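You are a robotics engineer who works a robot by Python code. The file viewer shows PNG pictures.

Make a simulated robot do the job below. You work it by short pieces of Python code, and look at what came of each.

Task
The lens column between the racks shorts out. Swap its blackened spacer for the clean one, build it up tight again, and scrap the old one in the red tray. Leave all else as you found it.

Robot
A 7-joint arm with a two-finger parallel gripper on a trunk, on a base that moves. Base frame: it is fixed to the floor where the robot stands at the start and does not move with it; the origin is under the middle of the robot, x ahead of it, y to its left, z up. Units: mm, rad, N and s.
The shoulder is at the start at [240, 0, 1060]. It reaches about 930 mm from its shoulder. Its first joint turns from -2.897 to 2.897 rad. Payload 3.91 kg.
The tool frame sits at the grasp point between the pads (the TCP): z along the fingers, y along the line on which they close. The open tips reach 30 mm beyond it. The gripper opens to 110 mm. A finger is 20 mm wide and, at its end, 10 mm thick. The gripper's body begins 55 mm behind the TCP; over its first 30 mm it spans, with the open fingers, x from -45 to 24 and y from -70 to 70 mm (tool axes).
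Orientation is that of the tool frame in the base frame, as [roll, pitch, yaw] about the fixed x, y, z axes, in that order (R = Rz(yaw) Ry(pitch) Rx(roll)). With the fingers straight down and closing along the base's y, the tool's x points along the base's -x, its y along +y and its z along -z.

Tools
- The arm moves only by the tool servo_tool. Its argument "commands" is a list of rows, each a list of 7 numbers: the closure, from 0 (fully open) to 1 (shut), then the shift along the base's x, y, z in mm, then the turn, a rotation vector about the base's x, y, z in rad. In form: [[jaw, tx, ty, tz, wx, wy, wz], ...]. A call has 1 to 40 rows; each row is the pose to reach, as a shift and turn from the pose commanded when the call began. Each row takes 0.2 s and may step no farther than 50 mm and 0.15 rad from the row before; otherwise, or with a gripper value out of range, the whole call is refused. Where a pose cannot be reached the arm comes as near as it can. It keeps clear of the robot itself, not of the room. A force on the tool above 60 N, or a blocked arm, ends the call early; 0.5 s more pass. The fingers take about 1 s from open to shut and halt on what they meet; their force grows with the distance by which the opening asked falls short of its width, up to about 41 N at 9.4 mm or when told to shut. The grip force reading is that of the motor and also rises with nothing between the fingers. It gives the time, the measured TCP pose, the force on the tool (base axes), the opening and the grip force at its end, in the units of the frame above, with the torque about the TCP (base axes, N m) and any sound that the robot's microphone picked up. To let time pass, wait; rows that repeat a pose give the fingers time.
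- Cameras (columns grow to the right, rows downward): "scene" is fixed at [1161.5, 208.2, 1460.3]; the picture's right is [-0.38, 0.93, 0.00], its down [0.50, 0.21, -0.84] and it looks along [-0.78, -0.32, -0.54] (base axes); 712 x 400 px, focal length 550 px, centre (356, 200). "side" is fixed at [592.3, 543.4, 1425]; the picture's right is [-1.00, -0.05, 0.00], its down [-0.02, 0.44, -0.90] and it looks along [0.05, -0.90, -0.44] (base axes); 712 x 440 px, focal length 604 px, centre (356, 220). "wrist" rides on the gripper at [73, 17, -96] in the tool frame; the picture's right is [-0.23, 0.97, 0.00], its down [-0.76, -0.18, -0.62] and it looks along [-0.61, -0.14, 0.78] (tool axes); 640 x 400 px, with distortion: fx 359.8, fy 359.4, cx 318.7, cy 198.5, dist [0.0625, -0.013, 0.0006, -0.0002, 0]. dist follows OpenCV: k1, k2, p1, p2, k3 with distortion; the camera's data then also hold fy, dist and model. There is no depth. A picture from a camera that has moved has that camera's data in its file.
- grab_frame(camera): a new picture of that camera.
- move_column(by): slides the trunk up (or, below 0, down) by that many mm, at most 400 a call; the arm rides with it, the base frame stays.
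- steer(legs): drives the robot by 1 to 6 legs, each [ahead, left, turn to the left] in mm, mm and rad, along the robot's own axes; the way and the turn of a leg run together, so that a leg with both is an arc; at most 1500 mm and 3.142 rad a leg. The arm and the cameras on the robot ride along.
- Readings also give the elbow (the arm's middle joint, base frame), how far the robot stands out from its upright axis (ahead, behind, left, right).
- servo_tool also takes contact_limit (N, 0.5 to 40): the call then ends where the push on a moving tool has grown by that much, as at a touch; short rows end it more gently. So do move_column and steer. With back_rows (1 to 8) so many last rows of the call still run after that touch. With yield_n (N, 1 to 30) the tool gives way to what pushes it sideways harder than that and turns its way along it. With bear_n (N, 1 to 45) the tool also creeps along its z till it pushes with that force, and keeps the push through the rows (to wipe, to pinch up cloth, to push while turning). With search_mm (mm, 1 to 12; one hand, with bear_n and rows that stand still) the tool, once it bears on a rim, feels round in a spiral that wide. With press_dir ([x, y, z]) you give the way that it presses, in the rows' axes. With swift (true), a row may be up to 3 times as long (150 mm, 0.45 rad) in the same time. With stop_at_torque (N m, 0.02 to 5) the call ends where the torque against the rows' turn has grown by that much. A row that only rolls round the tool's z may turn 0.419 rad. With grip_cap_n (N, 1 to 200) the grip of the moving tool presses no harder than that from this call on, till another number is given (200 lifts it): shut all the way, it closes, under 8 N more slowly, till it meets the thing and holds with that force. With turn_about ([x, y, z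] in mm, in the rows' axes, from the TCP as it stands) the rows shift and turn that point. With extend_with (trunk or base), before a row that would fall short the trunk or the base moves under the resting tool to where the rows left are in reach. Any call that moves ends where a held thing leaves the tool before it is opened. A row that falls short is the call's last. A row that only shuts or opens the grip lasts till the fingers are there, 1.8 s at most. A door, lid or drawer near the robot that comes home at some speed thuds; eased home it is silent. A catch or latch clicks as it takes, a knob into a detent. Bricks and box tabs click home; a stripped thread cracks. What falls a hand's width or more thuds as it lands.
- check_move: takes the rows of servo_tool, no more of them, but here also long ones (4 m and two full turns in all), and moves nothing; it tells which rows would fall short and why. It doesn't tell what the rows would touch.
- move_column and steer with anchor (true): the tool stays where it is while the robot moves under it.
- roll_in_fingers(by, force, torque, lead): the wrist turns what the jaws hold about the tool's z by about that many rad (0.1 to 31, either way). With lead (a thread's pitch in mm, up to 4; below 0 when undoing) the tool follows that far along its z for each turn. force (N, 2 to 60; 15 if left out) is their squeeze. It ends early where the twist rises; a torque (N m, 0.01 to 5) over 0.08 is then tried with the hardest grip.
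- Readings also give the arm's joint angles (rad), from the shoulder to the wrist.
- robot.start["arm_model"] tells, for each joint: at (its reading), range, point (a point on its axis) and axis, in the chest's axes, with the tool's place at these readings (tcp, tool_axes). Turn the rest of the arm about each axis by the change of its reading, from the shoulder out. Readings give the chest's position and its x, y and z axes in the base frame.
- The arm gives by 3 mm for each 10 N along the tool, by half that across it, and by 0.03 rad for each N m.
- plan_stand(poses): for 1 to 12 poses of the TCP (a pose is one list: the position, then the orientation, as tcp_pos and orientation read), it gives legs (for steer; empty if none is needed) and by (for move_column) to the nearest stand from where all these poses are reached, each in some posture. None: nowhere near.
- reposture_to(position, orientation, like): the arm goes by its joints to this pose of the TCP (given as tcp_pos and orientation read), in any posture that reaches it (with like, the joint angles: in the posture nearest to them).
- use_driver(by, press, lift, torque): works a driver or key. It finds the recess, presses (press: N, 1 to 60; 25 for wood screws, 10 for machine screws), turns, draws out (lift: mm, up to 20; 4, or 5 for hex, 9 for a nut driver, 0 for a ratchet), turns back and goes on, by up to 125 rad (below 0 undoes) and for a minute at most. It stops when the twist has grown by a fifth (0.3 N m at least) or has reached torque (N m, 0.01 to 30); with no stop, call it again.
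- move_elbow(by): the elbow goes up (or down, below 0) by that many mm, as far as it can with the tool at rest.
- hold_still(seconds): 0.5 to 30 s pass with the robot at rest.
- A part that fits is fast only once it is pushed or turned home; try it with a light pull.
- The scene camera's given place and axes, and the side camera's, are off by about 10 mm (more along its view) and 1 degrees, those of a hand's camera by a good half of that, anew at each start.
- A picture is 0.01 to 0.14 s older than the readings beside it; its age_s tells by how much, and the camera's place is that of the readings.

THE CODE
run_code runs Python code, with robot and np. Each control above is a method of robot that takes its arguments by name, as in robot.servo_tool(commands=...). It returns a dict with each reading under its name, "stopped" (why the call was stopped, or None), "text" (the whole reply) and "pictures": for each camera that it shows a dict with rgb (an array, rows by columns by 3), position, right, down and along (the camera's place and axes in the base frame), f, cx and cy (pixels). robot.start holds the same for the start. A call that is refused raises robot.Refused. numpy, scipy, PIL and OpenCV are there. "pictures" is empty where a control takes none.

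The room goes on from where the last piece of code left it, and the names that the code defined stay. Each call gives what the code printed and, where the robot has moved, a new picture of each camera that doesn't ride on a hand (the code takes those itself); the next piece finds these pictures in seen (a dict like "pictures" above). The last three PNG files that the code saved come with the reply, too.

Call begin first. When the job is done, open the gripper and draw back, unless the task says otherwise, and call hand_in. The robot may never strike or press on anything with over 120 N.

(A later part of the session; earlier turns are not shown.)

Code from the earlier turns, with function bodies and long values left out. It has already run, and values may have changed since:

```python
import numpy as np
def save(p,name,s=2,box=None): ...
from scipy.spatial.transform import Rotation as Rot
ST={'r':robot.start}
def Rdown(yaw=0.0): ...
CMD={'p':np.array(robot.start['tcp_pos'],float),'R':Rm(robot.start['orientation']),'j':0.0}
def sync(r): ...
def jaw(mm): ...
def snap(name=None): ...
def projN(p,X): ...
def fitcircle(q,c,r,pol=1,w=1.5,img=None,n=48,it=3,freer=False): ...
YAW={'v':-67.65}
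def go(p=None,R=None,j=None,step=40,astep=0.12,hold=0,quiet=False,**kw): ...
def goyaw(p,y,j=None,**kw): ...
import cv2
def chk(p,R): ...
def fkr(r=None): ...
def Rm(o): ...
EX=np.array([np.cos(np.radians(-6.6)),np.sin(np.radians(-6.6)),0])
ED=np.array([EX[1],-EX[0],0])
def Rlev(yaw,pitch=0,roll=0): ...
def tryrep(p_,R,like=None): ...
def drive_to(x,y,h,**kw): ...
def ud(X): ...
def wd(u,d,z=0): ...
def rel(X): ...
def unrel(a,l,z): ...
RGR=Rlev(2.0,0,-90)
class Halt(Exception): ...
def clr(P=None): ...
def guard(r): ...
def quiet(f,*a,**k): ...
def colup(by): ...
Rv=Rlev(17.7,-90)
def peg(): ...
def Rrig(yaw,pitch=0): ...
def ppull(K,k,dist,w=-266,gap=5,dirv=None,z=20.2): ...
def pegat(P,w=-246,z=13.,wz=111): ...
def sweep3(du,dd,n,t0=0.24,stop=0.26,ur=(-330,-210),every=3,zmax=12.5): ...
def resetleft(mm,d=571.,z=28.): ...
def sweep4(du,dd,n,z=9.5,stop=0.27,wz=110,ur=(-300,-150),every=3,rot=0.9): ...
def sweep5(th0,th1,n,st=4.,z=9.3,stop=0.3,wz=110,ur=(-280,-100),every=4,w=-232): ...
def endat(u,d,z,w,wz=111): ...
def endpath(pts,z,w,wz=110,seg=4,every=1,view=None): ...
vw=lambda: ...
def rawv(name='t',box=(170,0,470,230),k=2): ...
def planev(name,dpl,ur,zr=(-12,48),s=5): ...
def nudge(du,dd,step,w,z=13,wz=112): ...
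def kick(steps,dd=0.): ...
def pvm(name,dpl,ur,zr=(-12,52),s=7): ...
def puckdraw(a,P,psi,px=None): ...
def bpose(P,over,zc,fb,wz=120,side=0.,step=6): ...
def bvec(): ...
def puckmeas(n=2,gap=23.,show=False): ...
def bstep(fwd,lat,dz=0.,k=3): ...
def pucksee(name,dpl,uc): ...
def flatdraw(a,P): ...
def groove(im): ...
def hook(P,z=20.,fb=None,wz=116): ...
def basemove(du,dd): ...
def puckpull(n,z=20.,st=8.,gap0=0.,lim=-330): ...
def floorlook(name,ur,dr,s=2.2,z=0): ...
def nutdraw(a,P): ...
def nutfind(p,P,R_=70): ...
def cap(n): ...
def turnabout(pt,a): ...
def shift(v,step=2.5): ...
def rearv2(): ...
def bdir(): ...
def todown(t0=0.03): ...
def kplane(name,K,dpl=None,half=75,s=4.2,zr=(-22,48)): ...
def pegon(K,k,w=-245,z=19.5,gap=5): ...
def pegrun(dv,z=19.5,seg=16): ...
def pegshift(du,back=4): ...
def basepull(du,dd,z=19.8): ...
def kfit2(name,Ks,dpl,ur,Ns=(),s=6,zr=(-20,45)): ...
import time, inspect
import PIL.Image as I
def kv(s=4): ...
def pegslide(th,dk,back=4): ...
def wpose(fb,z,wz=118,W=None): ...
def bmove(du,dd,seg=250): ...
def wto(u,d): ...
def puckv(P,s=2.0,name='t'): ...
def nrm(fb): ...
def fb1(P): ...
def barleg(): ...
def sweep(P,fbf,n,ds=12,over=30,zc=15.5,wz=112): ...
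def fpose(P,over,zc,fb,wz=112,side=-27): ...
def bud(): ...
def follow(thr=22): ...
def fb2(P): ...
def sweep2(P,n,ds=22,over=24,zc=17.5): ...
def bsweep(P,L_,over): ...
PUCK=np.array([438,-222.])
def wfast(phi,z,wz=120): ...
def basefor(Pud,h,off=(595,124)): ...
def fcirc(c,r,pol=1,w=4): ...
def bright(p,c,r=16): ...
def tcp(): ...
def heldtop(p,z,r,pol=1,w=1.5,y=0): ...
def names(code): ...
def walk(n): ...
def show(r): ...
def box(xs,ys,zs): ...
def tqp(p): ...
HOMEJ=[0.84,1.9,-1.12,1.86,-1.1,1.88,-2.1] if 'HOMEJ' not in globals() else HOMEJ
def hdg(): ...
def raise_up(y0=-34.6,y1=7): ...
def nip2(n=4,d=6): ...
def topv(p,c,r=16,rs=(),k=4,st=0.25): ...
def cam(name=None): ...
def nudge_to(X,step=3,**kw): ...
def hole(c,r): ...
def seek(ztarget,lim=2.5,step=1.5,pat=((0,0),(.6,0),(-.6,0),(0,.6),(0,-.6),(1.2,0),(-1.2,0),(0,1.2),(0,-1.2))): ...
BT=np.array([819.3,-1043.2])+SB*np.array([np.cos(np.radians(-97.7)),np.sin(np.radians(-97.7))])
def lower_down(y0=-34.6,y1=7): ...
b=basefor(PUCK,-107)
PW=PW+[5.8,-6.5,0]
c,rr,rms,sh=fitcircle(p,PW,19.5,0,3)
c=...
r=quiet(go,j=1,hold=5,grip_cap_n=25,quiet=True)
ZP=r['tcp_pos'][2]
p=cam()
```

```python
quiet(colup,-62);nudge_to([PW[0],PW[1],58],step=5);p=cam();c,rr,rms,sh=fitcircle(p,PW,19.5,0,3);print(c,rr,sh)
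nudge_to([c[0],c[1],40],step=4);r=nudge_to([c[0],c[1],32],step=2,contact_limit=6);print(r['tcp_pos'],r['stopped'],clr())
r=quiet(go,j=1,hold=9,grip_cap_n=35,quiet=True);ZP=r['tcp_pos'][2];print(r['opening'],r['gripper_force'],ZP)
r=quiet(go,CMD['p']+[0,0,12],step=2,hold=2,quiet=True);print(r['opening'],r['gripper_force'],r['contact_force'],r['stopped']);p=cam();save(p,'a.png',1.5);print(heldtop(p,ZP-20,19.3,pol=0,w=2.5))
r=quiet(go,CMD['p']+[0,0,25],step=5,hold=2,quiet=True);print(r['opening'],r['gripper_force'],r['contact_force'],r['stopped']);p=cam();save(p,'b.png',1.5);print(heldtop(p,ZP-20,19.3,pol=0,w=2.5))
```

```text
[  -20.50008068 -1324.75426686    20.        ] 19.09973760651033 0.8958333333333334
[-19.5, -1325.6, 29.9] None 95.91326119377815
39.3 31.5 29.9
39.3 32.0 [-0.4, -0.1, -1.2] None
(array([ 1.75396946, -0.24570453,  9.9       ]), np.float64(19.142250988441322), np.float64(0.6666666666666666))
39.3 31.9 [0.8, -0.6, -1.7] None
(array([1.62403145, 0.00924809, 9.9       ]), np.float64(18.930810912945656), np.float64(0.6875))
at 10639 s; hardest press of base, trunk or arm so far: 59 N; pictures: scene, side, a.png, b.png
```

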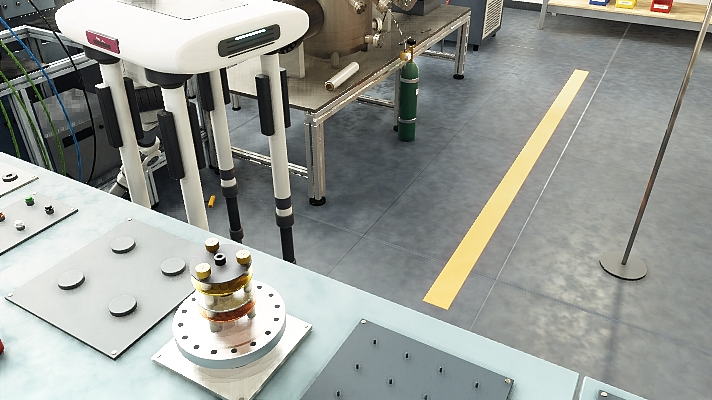

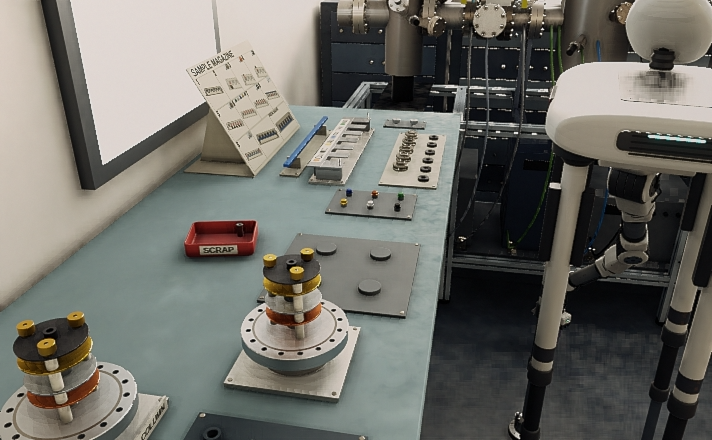

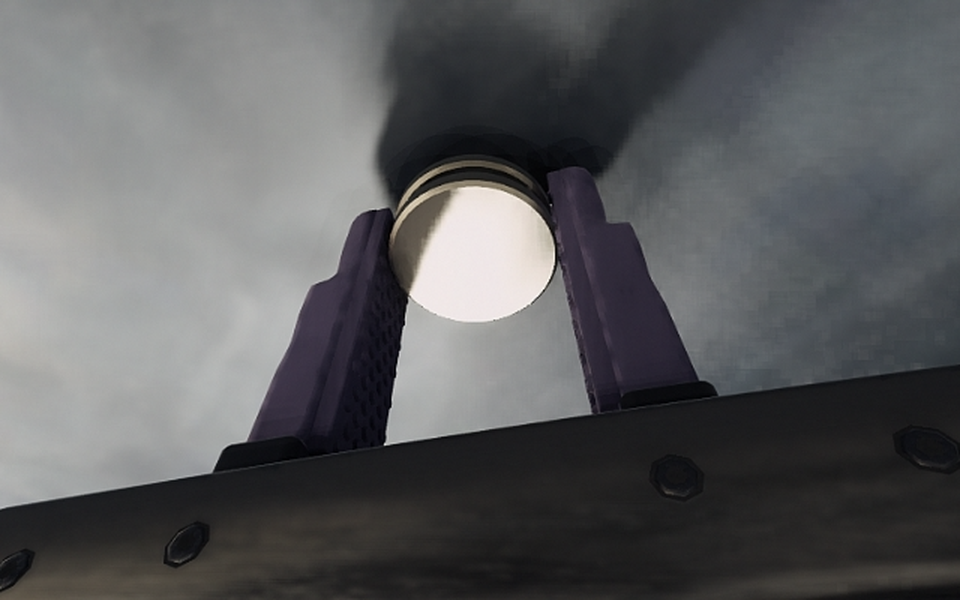

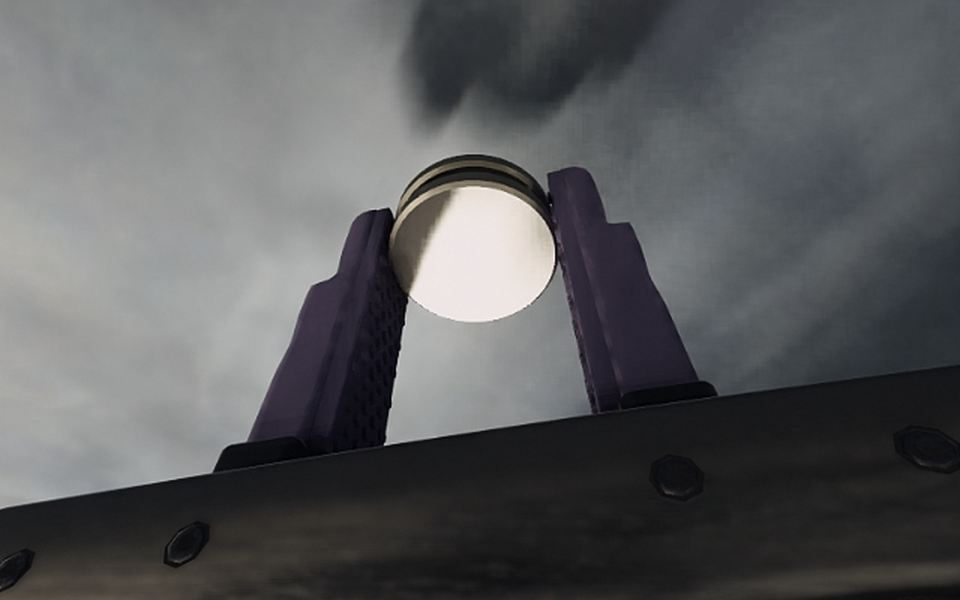

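```python
r=robot.move_column(by=60.,contact_limit=20);guard(r);sync(r)
quiet(colup,60);print(ST['r']['opening'])
quiet(drive_to,-60,-380,-107);guard(ST['r']);quiet(colup,1160-ST['r']['chest position'][2]);raise_up()
drive_to(-170,-600,-8.1)
PE=np.array([548+0.116*-700+30,-700]);Rv=Rdown(np.radians(-6.6))
guard(quiet(go,[*PE,1000],Rv,step=25,quiet=True));guard(quiet(go,[*PE,930],Rv,step=20,hold=2,quiet=True));p=cam();I.fromarray(topv(p,[PE[0],PE[1],860],r=64,rs=(20,30),k=4,st=1.)).save('b.png');save(p,'a.png',1.2)
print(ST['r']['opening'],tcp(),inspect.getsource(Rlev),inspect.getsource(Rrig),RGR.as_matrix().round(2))
```

```text
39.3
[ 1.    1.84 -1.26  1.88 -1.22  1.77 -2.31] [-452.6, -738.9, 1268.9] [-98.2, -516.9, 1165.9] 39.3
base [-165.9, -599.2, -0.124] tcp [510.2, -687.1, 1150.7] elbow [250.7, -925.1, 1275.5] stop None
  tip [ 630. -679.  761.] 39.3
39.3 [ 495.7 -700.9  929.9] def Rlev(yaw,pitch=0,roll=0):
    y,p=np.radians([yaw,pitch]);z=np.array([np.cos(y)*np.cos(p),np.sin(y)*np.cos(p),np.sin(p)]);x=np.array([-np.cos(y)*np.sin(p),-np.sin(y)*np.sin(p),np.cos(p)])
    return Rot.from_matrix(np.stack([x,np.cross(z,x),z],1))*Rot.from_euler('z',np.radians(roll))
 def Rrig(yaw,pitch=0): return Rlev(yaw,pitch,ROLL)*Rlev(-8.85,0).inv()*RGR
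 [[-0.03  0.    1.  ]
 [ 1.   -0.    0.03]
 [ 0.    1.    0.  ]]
at 10669 s; hardest press of base, trunk or arm so far: 59 N; pictures: scene, side, b.png, a.png
```

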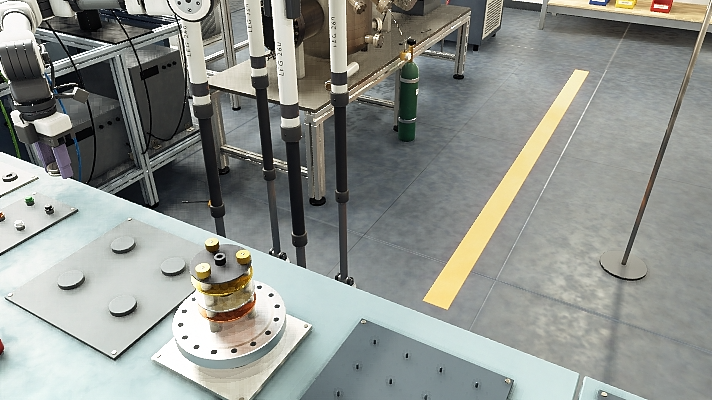

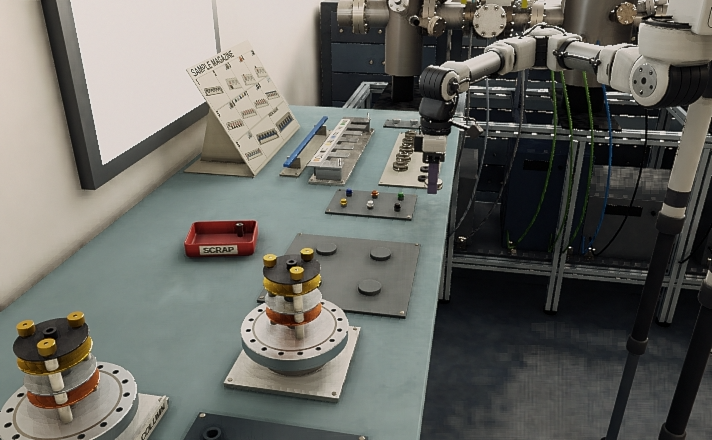

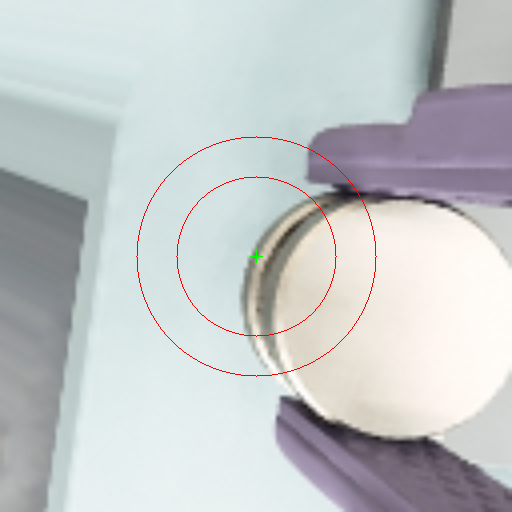

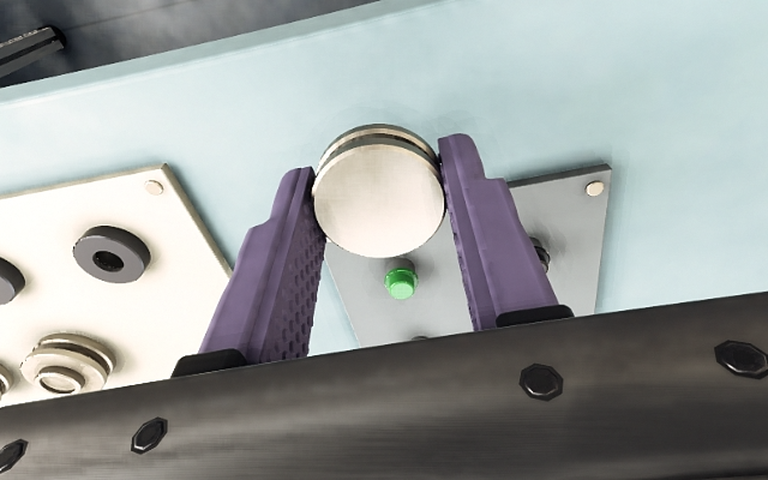

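```python
t=PE+14*np.array([-0.993,0.115]);nudge_to([*t,896],step=6);r=quiet(go,CMD['p']+np.r_[t-tcp()[:2],889.8-tcp()[2]],step=1,hold=1,contact_limit=2.5,quiet=True);print(r['tcp_pos'],r['stopped'],r['contact_force'])
PF=np.r_[tcp()[:2]+1.7*np.array([-0.993,0.115]),880]
quiet(go,j=jaw(62),hold=5,quiet=True);guard(quiet(go,CMD['p']+[0,0,35],step=10,hold=1,quiet=True));p=cam();c,rr,rms,sh=fitcircle(p,PF,19.2,0,3);print(PF,c,rr,sh)
if sh>0.5 and np.linalg.norm(c-PF)<4: PF=c
guard(quiet(go,unrel(650,69,1180),Rdown(np.radians(hdg()+7)),step=35,quiet=True))
b=PF[:2]-Rot.from_euler('z',-8.1,degrees=True).apply([915,75,0])[:2];quiet(drive_to,b[0],b[1],-8.1)
RL=Rlev(-6.6,0,0);r=tryrep(unrel(820,85,1030),RL,like=[0.75,1.81,-2.15,2.08,-0.35,-1.19,-0.89]);guard(r)
zl=RL.apply([0,0,1.]);quiet(go,[*(PF-80*zl)[:2],1030],RL,step=10,quiet=True);quiet(colup,-140);nudge_to([*(PF-70*zl)[:2],874],step=8)
p=cam();im=cv2.resize(p['rgb'],None,fx=2,fy=2,interpolation=cv2.INTER_CUBIC)
for z in(866,880): cv2.polylines(im,[((projN(p,np.array([[PF[0]+20*np.cos(a),PF[1]+20*np.sin(a),z] for a in np.arange(0,6.28,0.2)]))+0.5)*2).astype(np.int32)],True,(255,0,0),1)
I.fromarray(im).save('a.png'); print(tcp(),ST['r']['joint angles'],ST['r']['orientation'])
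```

```text
[482.3, -700.0, 891.2] None [-0.6, 0.0, -1.5]
[ 480.6119 -699.8045  880.    ] [ 480.60766343 -700.39871187  880.        ] 19.52963382284981 0.75
[386.2, -681.9, 1030.2] [0.742, 1.773, -2.091, 2.142, -0.227, -1.382, -1.014] elbow [47.0, -934.1, 1216.9] chest z 1164.1 None
[ 410.2 -694.1  873. ] [0.721, 1.738, -2.128, 2.04, -0.267, -1.321, -0.979] [-0.29, -1.568, -2.968]
at 10688 s; hardest press of base, trunk or arm so far: 59 N; pictures: scene, side, a.png
```

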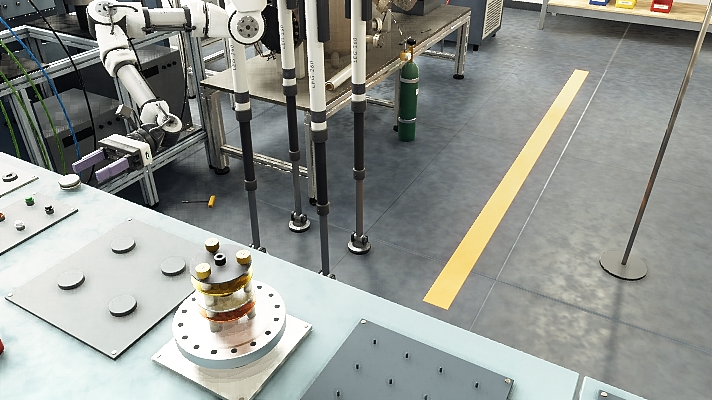

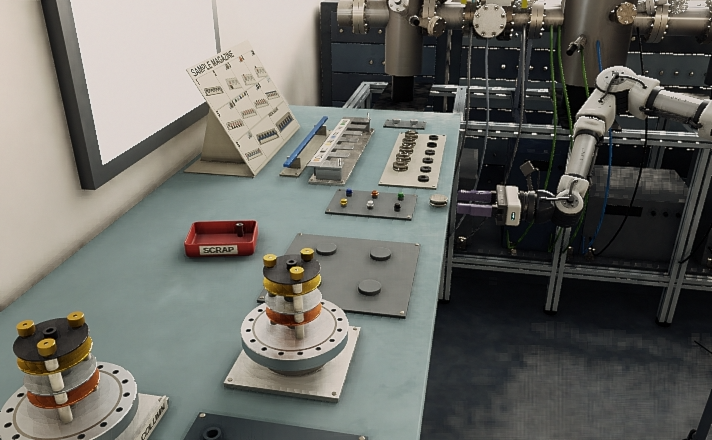

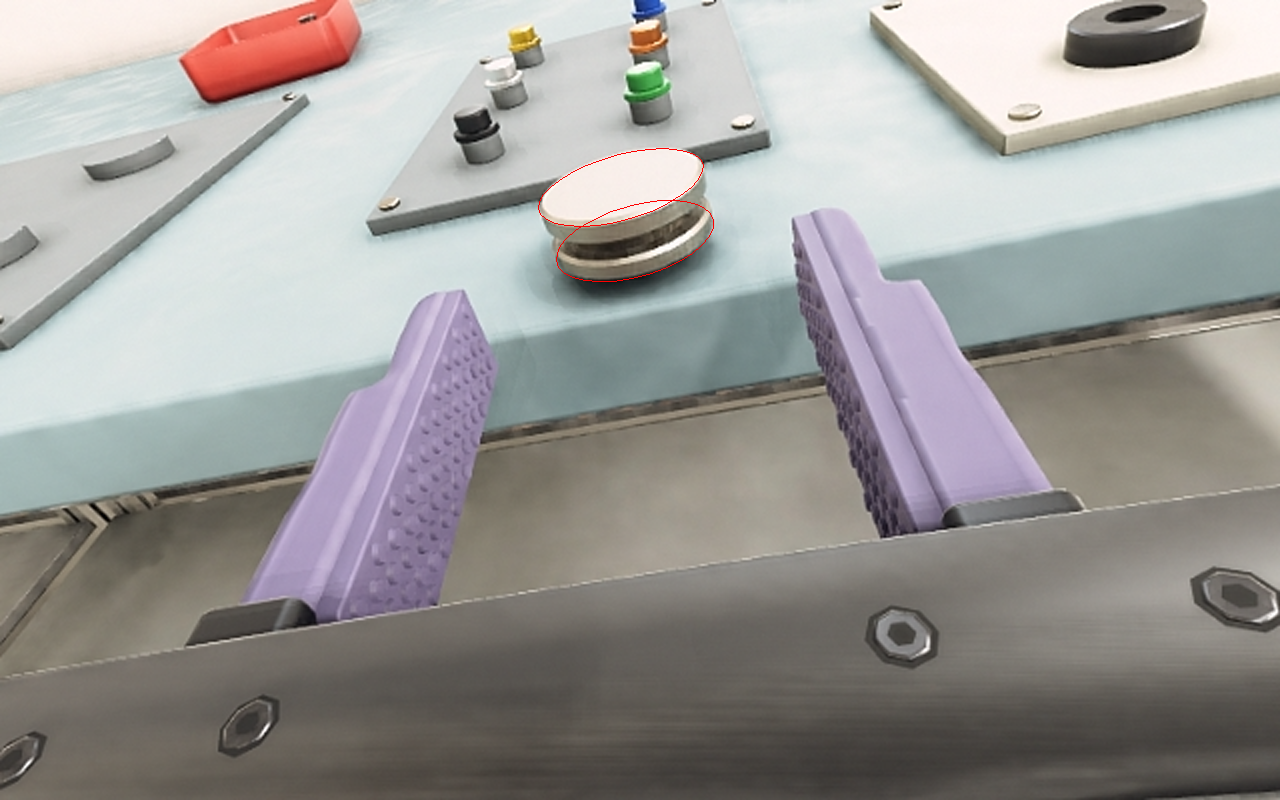

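```python
G=PF-10*zl;nudge_to([*(PF-68*zl)[:2],875],step=3);r=nudge_to([G[0],G[1],874.5],step=6,contact_limit=4);print(r['tcp_pos'],r['stopped'])
if r['stopped']: raise Halt('touch')
r=nudge_to([G[0],G[1],872],step=1,contact_limit=3);r=quiet(go,j=1,hold=9,grip_cap_n=35,quiet=True);ZF=r['tcp_pos'][2];print(r['tcp_pos'],r['opening'],r['gripper_force'])
if not 37<r['opening']<41: raise Halt('grip')
guard(quiet(go,CMD['p']+[0,0,10],step=2,quiet=True));guard(quiet(go,CMD['p']+[0,0,55],step=10,quiet=True))
for ro in(90,180):
    if not chk(CMD['p'],Rlev(-6.6,0,ro)): raise Halt('reach')
    guard(quiet(go,CMD['p'],Rlev(-6.6,0,ro),astep=0.14,quiet=True));print(ST['r']['joint angles'],ST['r']['opening'])
nudge_to([G[0],G[1],880],step=8);r=quiet(go,CMD['p']+np.r_[G[:2]-tcp()[:2],869.5-tcp()[2]],step=1,hold=1,contact_limit=2.5,quiet=True);print(r['tcp_pos'],r['stopped'],r['contact_force'])
if r['tcp_pos'][2]>875: raise Halt('high')
quiet(go,CMD['p']+[0,0,0.5],j=jaw(44),hold=4,quiet=True);quiet(go,j=jaw(62),hold=3,quiet=True);quiet(go,CMD['p']+[0,0,5],step=3,quiet=True);guard(quiet(go,CMD['p']-85*zl,step=15,quiet=True))
quiet(colup,1160-ST['r']['chest position'][2])
for ro in(90,0): guard(quiet(go,CMD['p'],Rlev(-6.6,0,ro),astep=0.15,quiet=True))
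guard(tryrep(unrel(650,69,1180),Rdown(np.radians(hdg()+7)),like=HOMEJ));quiet(drive_to,-110,-620,-7.4)
guard(quiet(go,[PF[0],PF[1],1000],Rv,step=35,quiet=True));guard(quiet(go,[PF[0],PF[1],930],Rv,step=20,hold=2,quiet=True));p=cam();c,rr,rms,sh=fitcircle(p,[PF[0],PF[1],880],9.6,0,2.5);print(c,rr,sh)
I.fromarray(topv(p,c,r=32,rs=(10,20),k=2)).save('b.png'); save(p,'a.png',1.2)
```

```text
[469.6, -700.1, 877.0] None
[471.8, -699.0, 872.7] 39.2 31.2
[0.82, 1.243, -1.573, 1.887, -0.253, -1.023, -0.12] 39.2
[0.663, 0.71, -1.073, 1.888, -0.278, -0.871, 0.805] 39.2
[469.6, -699.9, 870.9] None [1.1, -0.6, 0.4]
[214.8, -671.5, 1181.5] [0.859, 1.854, -1.155, 1.909, -1.15, 1.845, -2.089] elbow [8.2, -947.5, 1271.7] chest z 1158.8 None
[ 477.81397281 -700.2801628   880.        ] 8.587166762414766 0.6458333333333334
at 10733 s; hardest press of base, trunk or arm so far: 59 N; pictures: scene, side, b.png, a.png
```

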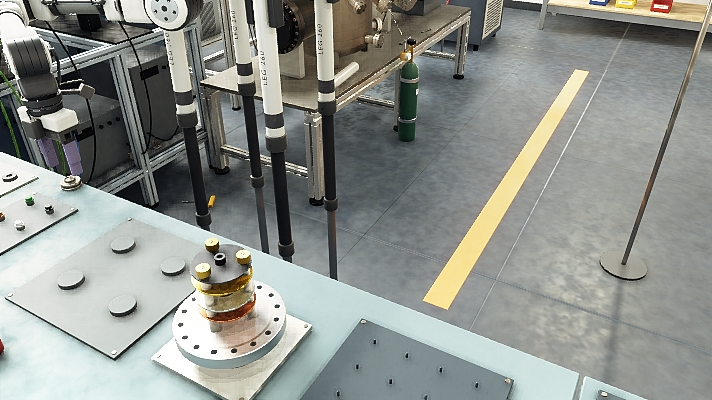

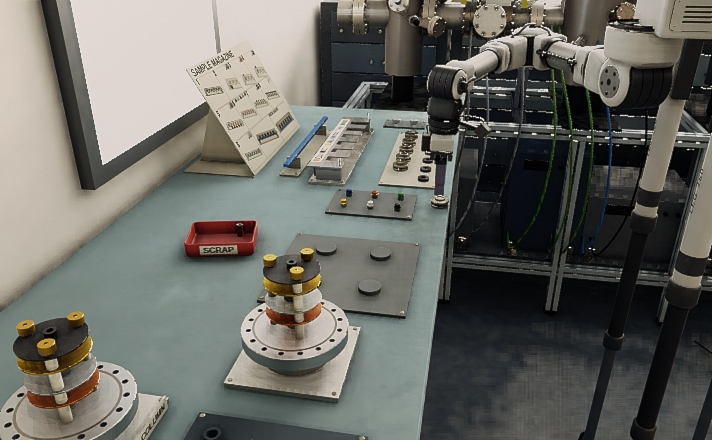

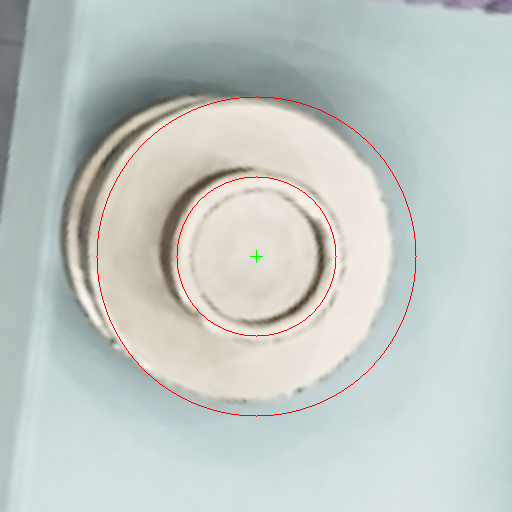

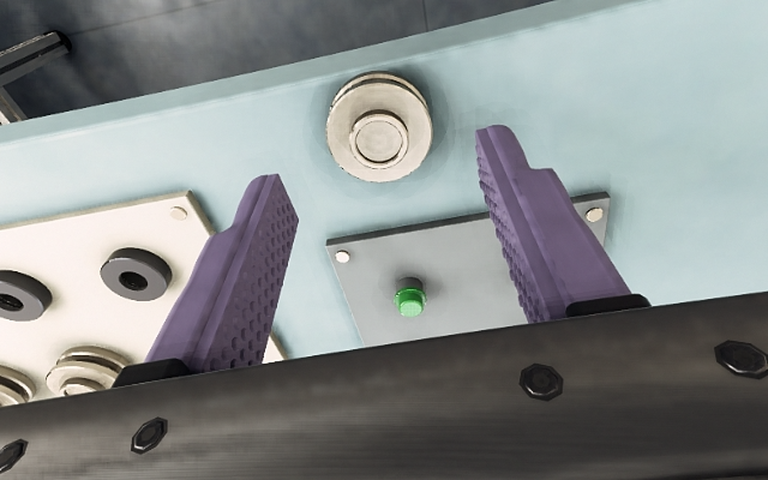

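```python
nudge_to([c[0],c[1],899],step=6);r=nudge_to([c[0],c[1],892.5],step=2,contact_limit=4);r=quiet(go,j=1,hold=9,grip_cap_n=35,quiet=True);ZF=r['tcp_pos'][2];print(r['tcp_pos'],r['opening'],r['gripper_force'])
if not 37<r['opening']<41: raise Halt('grip')
guard(quiet(go,CMD['p']+[0,0,10],step=2,quiet=True));guard(quiet(go,CMD['p']+[0,0,70],step=15,quiet=True))
guard(quiet(go,[574.2,-846.6,972],step=20,hold=1,quiet=True));nudge_to([574.2,-846.6,ZF+4+9],step=10)
r=quiet(go,CMD['p']+np.r_[np.array([574.2,-846.6])-tcp()[:2],ZF+3-tcp()[2]],step=1,hold=1,contact_limit=2.5,quiet=True);print(r['tcp_pos'],r['stopped'],r['contact_force'])
if r['tcp_pos'][2]>ZF+8: raise Halt('high')
quiet(go,j=jaw(48),hold=4,quiet=True);guard(quiet(go,CMD['p']+[0,0,30],step=8,quiet=True));guard(quiet(go,CMD['p']+[0,0,40],step=20,hold=1,quiet=True));save(snap(),'a.png',1.2)
guard(quiet(go,unrel(680,-60,1110),Rdown(np.radians(hdg()+7)),j=jaw(104),step=35,quiet=True))
quiet(drive_to,-60,-380,-125);lower_down();quiet(colup,-200)
HK=wd(-177,-211,8);sK=EX*np.sin(np.radians(31))+ED*np.cos(np.radians(31));yK=np.degrees(np.arctan2(sK[1],sK[0]));HD=-145
Wr=ud(HK-158*sK);b=basefor(Wr[:2],HD);drive_to(b[0],b[1],HD,contact_limit=20)
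w0=CMD['p']+[0,0,205]
for pt in(-90,-75,-60,-45):
    R=Rlev(yK,pt);pp=w0+R.apply([0,0,205])
    if not chk(pp,R): raise Halt('reach')
    guard(quiet(go,pp,R,step=15,astep=0.1,quiet=True));print(pt,ST['r']['joint angles'],'%.0f'%clr(),ud(ST['r']['elbow']).round(0))
quiet(colup,110-tcp()[2]);quiet(go,hold=2,quiet=True);print(clr(),tcp(),HK)
p=cam(); I.fromarray(topv(p,[HK[0],HK[1],16],r=64,k=4,st=1.)).save('b.png')
```

```text
[478.0, -700.3, 892.7] 39.0 32.4
[574.2, -846.8, 898.0] stopped in row 10: the force on the tool changed by as much as was asked; the commanded pose now lies on the row's line, as far along as the tool got [0.1, 0.7, 0.5]
[ 0.51  0.73 -2.13  1.05 -2.26  0.83 -1.46] [451.78934899 -83.16828804 871.8       ] 1154.4 393.2629906725467
base [-290.6, -671.5, -2.528] tcp [-704.5, -1113.4, 208.5] elbow [-703.9, -861.7, 671.6] stop None
  tip [ -822. -1120.  -182.] 104.2
-90 [0.653, 0.546, -1.899, 1.051, -2.494, 0.963, -0.497] 158 [-255. -626.  644.]
-75 [0.674, 0.501, -1.838, 1.051, -2.368, 0.778, -0.658] 147 [-240. -631.  636.]
-60 [0.7, 0.469, -1.805, 1.059, -2.124, 0.616, -0.902] 139 [-234. -636.  631.]
-45 [0.724, 0.412, -1.723, 1.052, -1.749, 0.56, -1.314] 128 [-215. -637.  624.]
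77.95502251400944 [ -646.2 -1244.5   219.2] [ -636.57524076 -1258.05447082     8.        ]
at 10786 s; hardest press of base, trunk or arm so far: 59 N; pictures: scene, side, a.png, b.png
```

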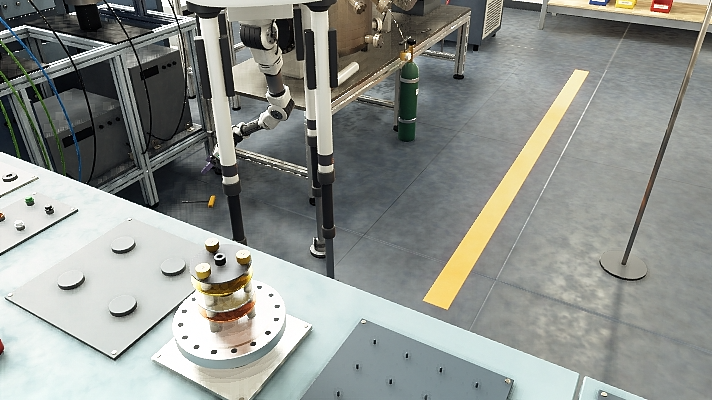

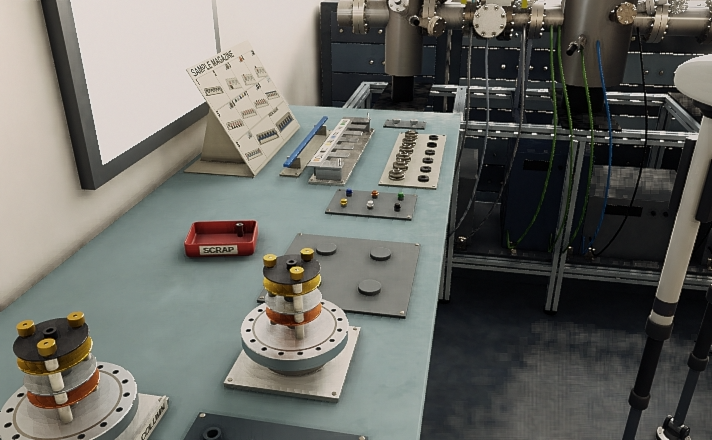

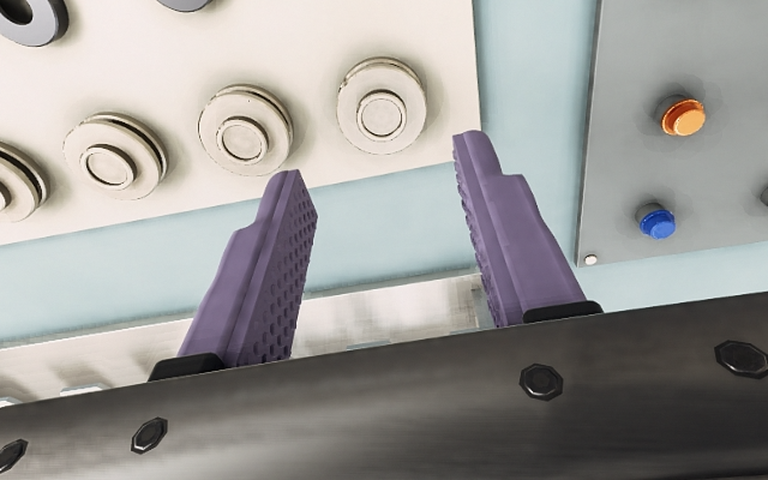

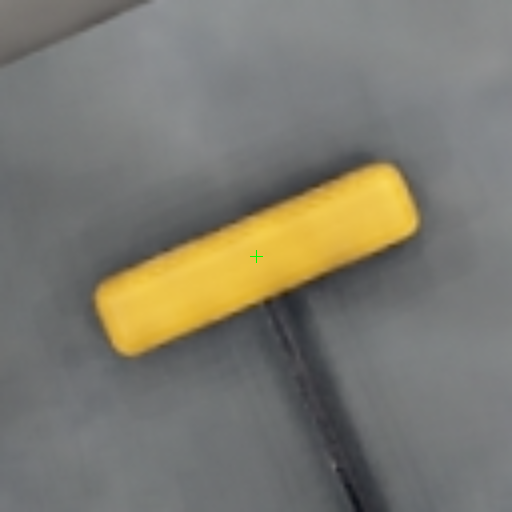

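```python
sync(robot.hold_still(seconds=0.5));CMD['R']=Rlev(yK,-45);print(ST['r']['chest position'],rel(ST['r']['elbow']),tcp())
for i in range(3):
    r=robot.move_elbow(by=25.);guard(r);ST['r']=r;e=rel(r['elbow']);print(np.round(r['joint angles'],2),e.round(0),'%.0f'%clr())
    if np.hypot(*e[:2])>480: break
P_=fkr()[0];dz=tcp()[2]-60;P2=[x-np.array([0,0,dz]) for x in P_];print('clr when down',clr(P2),tcp())
```

```text
[-404.4, -753.4, 906.0] [361.41977769 -60.79929518 576.9       ] [ -646.3 -1244.5   219.1]
[ 0.64  0.57 -1.93  1.06 -1.49  0.4  -1.29] [405. -84. 595.] 121
[ 0.55  0.69 -2.08  1.06 -1.18  0.27 -1.39] [439. -85. 614.] 159
[ 0.45  0.79 -2.22  1.06 -0.61  0.17 -1.75] [470. -80. 638.] 194
clr when down 87.50109235825896 [ -646.3 -1244.3   218.9]
at 10789 s; hardest press of base, trunk or arm so far: 59 N; pictures: scene, side
```

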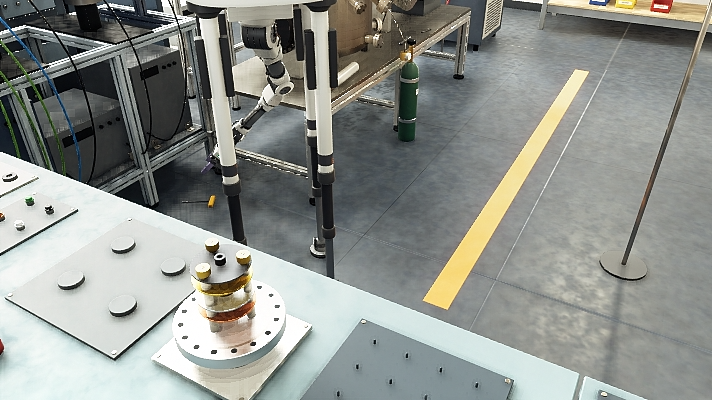

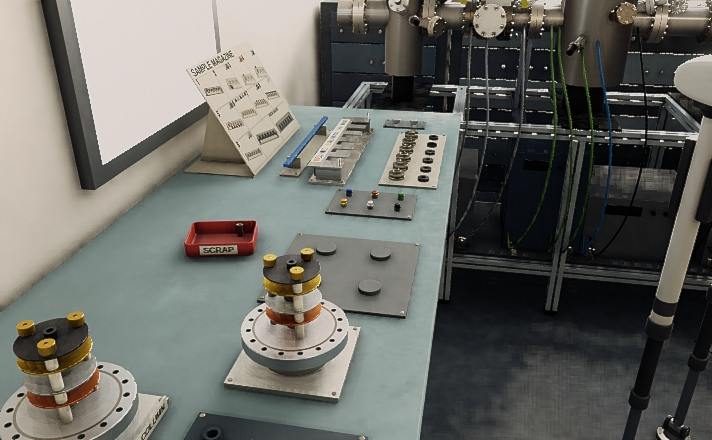

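```python
r=robot.move_column(by=-150.);guard(r);sync(r);print(tcp(),clr())
def hfind(H0):
    p=cam();im=topv(p,[H0[0],H0[1],13],r=64,k=1,st=0.5).astype(int);m=((im[...,0]-im[...,2])>60).astype(np.uint8);cs,_=cv2.findContours(m,cv2.RETR_EXTERNAL,cv2.CHAIN_APPROX_NONE);(cx,cy),(w,h),a=cv2.minAreaRect(max(cs,key=cv2.contourArea))
    if w<h: w,h,a=h,w,a+90
    ang=(-a+90)%180-90;H=np.array([H0[0]+(cx-128)*0.5,H0[1]-(cy-128)*0.5,8]);print('handle',H.round(1),'%.1f x %.1f ang %.1f'%(w/2,h/2,ang));return H,ang,im.astype(np.uint8),w/2
if tcp()[2]>80 or clr()<55: raise Halt('high')
HK,ang,im1,w=hfind(HK)
if not 78<w<92: raise Halt('handle')
yK=ang-90;sK=np.array([np.cos(np.radians(yK)),np.sin(np.radians(yK)),0]);RKf=Rlev(yK,-45);G=HK-12*sK
guard(quiet(go,[G[0],G[1],56],RKf,step=5,astep=0.02,hold=2,quiet=True));nudge_to([G[0],G[1],55]);print(tcp(),clr())
r=nudge_to([G[0],G[1],35],step=3,contact_limit=4);print(r['tcp_pos'],r['stopped'],clr())
if r['stopped']: raise Halt('touch')
r=nudge_to([G[0],G[1],31],step=1,contact_limit=4);print(r['tcp_pos'],r['stopped'],clr());p=cam();save(p,'a.png',1.2)
r=quiet(go,j=1,hold=9,grip_cap_n=35,quiet=True);print(r['opening'],r['gripper_force']);RG0=Rm(r['orientation']);HKT=RG0.inv().apply(HK-tcp());SKT=RG0.inv().apply(sK);print(HKT,SKT)
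if 80<r['opening']<85:
    guard(quiet(go,CMD['p']+[0,0,12],step=2,quiet=True));r=robot.move_column(by=50.,contact_limit=20);guard(r);sync(r);print(r['opening'],clr())
save(snap(),'b.png',1.5)
```

```text
[ -644.  -1244.7    70.7] 94.58726106712568
handle [ -634.3 -1258.2     8. ] 84.2 x 21.5 ang 23.5
[ -639.7 -1247.7    53.9] 79.25428658596745
[-638.6, -1248.2, 35.8] None 62.44593981835916
[-638.0, -1246.1, 31.2] None 58.913834598316626
83.1 32.6
[-7.54567643  1.05624332 25.39189591] [0.70806373 0.0025853  0.7061438 ]
83.1 99.44297578101845
at 10806 s; hardest press of base, trunk or arm so far: 59 N; pictures: scene, side, a.png, b.png
```

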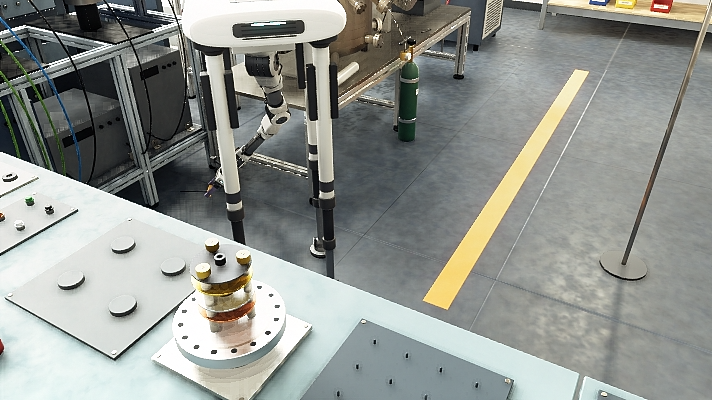

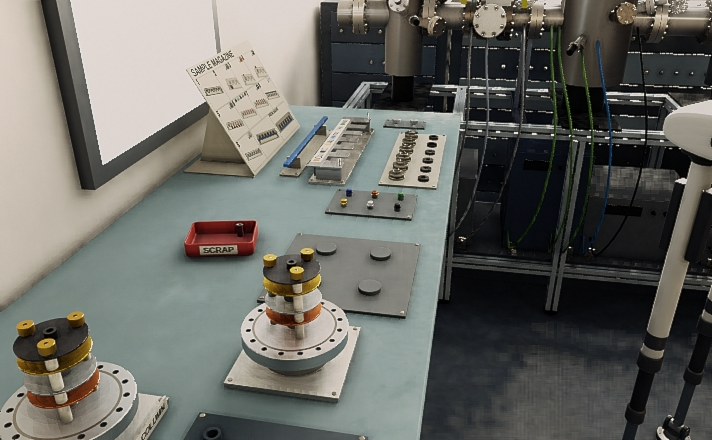

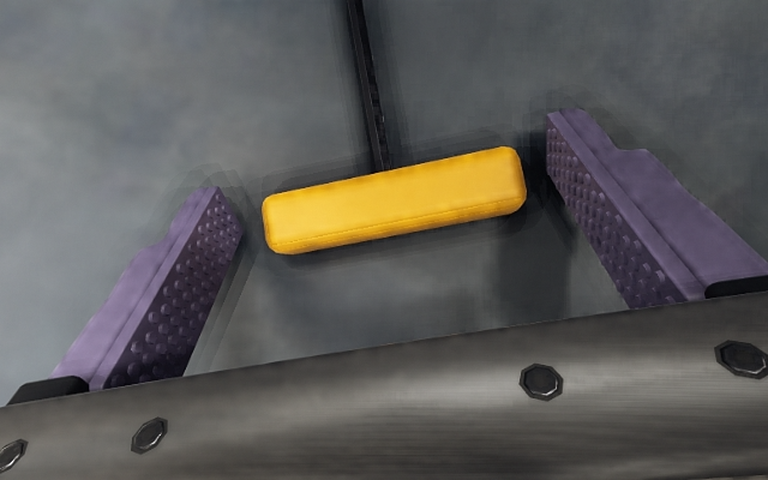

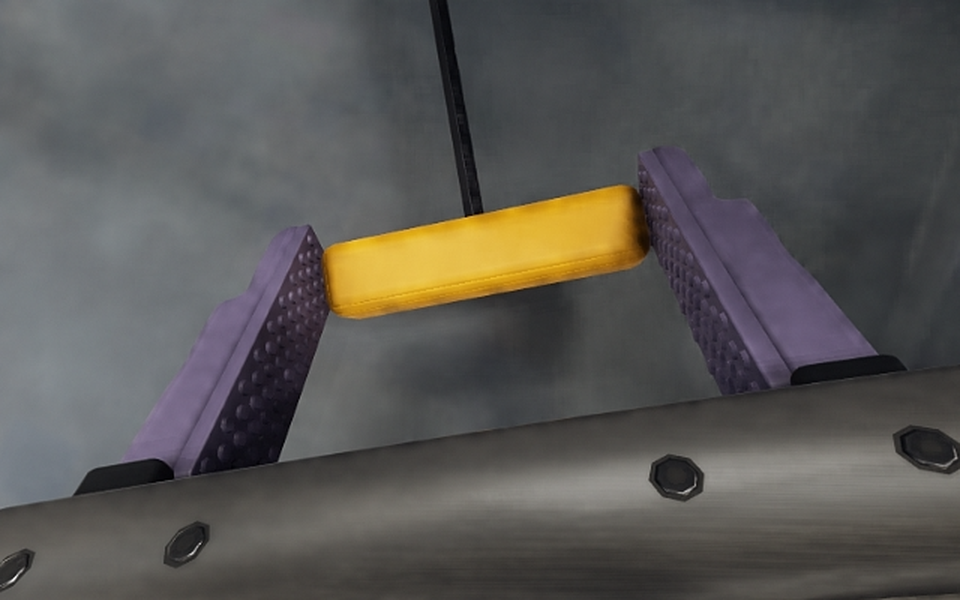

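```python
quiet(colup,160);bb=np.array(ST['r']['robot x, y, heading'][:2])-300*ED[:2]+60*EX[:2];quiet(drive_to,bb[0],bb[1],-130);guard(ST['r']);quiet(colup,1160-ST['r']['chest position'][2])
sync(ST['r']);zt=CMD['R'].apply([0,0,1.]);y0=np.degrees(np.arctan2(zt[1],zt[0]));w0=CMD['p']-205*zt
for pt in(-60,-75,-90):
    R=Rlev(y0,pt);pp=w0+R.apply([0,0,205])
    if not chk(pp,R): raise Halt('reach')
    guard(quiet(go,pp,R,step=15,astep=0.07,quiet=True));print(pt,ST['r']['joint angles'],ST['r']['opening'])
guard(quiet(go,unrel(600,120,430),Rdown(np.radians(hdg()-34.6)),step=15,astep=0.12,quiet=True));print(ST['r']['joint angles'])
quiet(drive_to,-250,-250,-75);raise_up();quiet(drive_to,-150,-20,-7.8);drive_to(-30,160,-7.85)
KT=np.array([89.0,0,129.5]);KD=np.array([0.678,0,0.735]);KD/=np.linalg.norm(KD)
def Rk(yaw): return Rlev(yaw,-90-np.degrees(np.arctan2(KD[0],KD[2])))
YAW['v']=hdg()+7;guard(quiet(go,[680,100,1220],step=20,quiet=True));goyaw([680,100,1220],-187.2,quiet=True,astep=0.2);print(ST['r']['joint angles'],ST['r']['opening'])
TIPW=np.array([740,110,1060.]);R=Rk(-7.2);print(R.apply(KD))
if chk(TIPW-R.apply(KT),R):
    guard(quiet(go,TIPW-R.apply(KT),R,step=15,astep=0.08,hold=2,quiet=True));print(ST['r']['joint angles'],ST['r']['elbow'])
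    for y_ in(-52,-97.2): R=Rk(y_);print(y_,robot.check_move(commands=[[1.,*map(float,TIPW-R.apply(KT)-CMD['p']),*map(float,(R*CMD['R'].inv()).as_rotvec())]])['text'][:300])
save(snap(),'b.png',1.2)
```

```text
-60 [0.183, 0.876, -2.457, 0.916, -0.454, 0.068, -1.518] 83.1
-75 [0.113, 0.916, -2.555, 0.92, -1.648, 0.201, -0.199] 83.1
-90 [0.211, 0.857, -2.417, 0.922, -1.916, 0.562, -0.138] 83.1
[0.429, 0.881, -2.302, 1.127, -2.122, 0.74, -1.319]
[ 1.02  1.92 -1.32  1.9  -1.15  1.69 -2.33] [-395.0, -755.2, 1300.7] [-213.9, -390.1, 1168.8] 83.1
base [-32.1, 159.5, -0.142] tcp [640.2, 64.4, 1150.1] elbow [368.4, -170.2, 1301.0] stop None
  tip [759.  70. 760.] 83.1
[0.86, 2.047, -1.314, 1.655, -1.065, 1.756, 0.89] 83.1
[ 0. -0. -1.]
would fall short: row 5, 6, 7 (row 5: joint 2, 6 at its end (1 is at the shoulder); short by 10.0 mm and 0.087 rad; no clear posture reaches the last pose from here; it does with the base 200.0 mm ahead and 0.0 to the left; it does with the tool turned by [0.227, -0.401, -0.244] rad about the base axes; with extend_with the robot looks for a place from which the rows are in reach)
at 10844 s; hardest press of base, trunk or arm so far: 59 N; pictures: scene, side, b.png
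```

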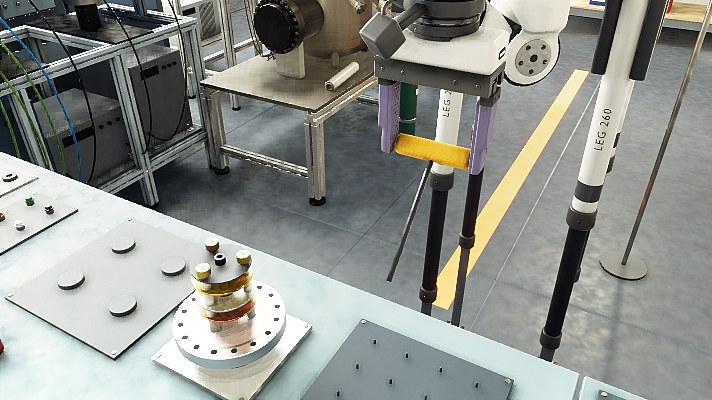

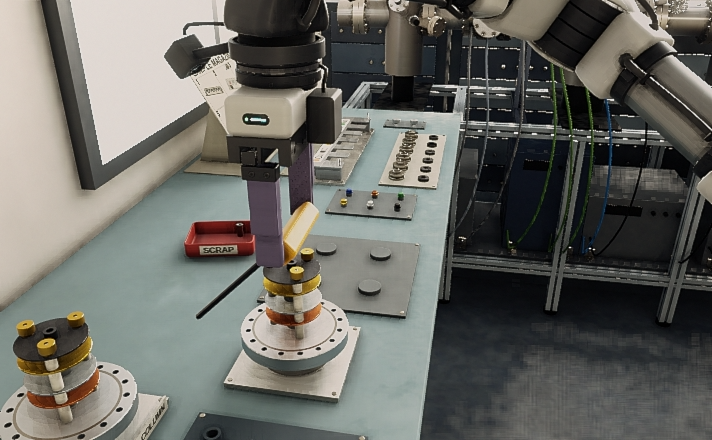

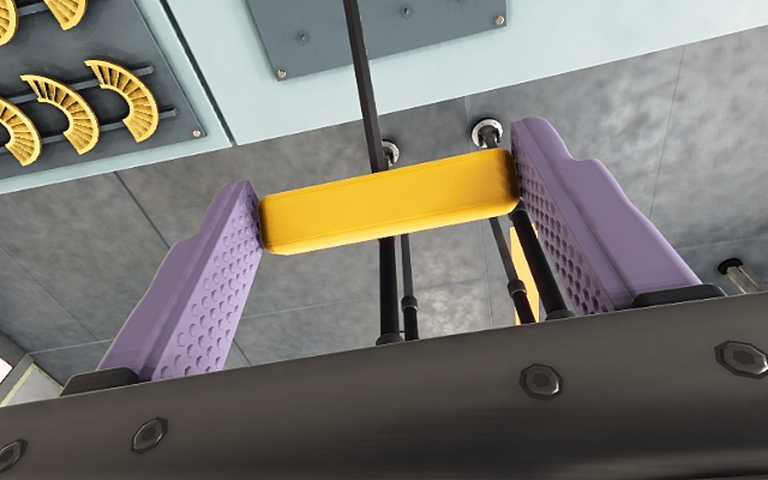

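```python
def tipshots():
    X=tcp()+Rm(ST['r']['orientation']).apply(KT);out=[];ps=[]
    for n in('scene','side'):
        p=robot.grab_frame(camera=n)['pictures'][n];d=X-p['position'];uv=np.array([d@p['right'],d@p['down']])/(d@np.array(p['along']))*p['f']+[p['cx'],p['cy']];ps.append((p,uv))
        k=10;M=np.array([[k,0,200-k*uv[0]],[0,k,200-k*uv[1]]]);a=cv2.warpAffine((255*(p['rgb']/255.)**0.7).astype(np.uint8),M,(400,400),flags=cv2.INTER_CUBIC)
        for i in range(0,401,50):
            for j in range(0,401,50): cv2.drawMarker(a,(i,j),(0,255,0) if (i,j)!=(200,200) else (255,0,0),cv2.MARKER_CROSS,7,1)
        out.append(a)
    return X,ps,np.vstack(out),Rm(ST['r']['orientation'])
sync(robot.hold_still(seconds=0.5));CMD['R']=Rdown(np.radians(-187.2));T1=tipshots();X0=CMD['p']+CMD['R'].apply(KT);TS=[T1]
for y_ in(-230,-272):
    R=Rdown(np.radians(y_))
    if chk(X0-R.apply(KT),R): guard(quiet(go,X0-R.apply(KT),R,step=20,astep=0.15,hold=3,quiet=True));YAW['v']=y_;TS.append(tipshots());print(ST['r']['joint angles'])
I.fromarray(np.hstack([t[2] for t in TS])).save('a.png')
for t in TS: print(t[0].round(1),[round(float((t[0]-p['position'])@np.array(p['along'])/p['f']),2) for p,uv in t[1]])
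```

```text
[0.663, 2.061, -1.389, 1.527, -1.079, 1.752, 1.684]
[0.469, 2.061, -1.511, 1.26, -1.114, 1.766, 2.32]
[ 770.    88.7 1088.7] [0.99, 0.93]
[ 769.7   89.3 1088.4] [0.99, 0.93]
[ 767.6   89.1 1090.9] [0.99, 0.93]
at 10848 s; hardest press of base, trunk or arm so far: 59 N; pictures: scene, side, a.png
```

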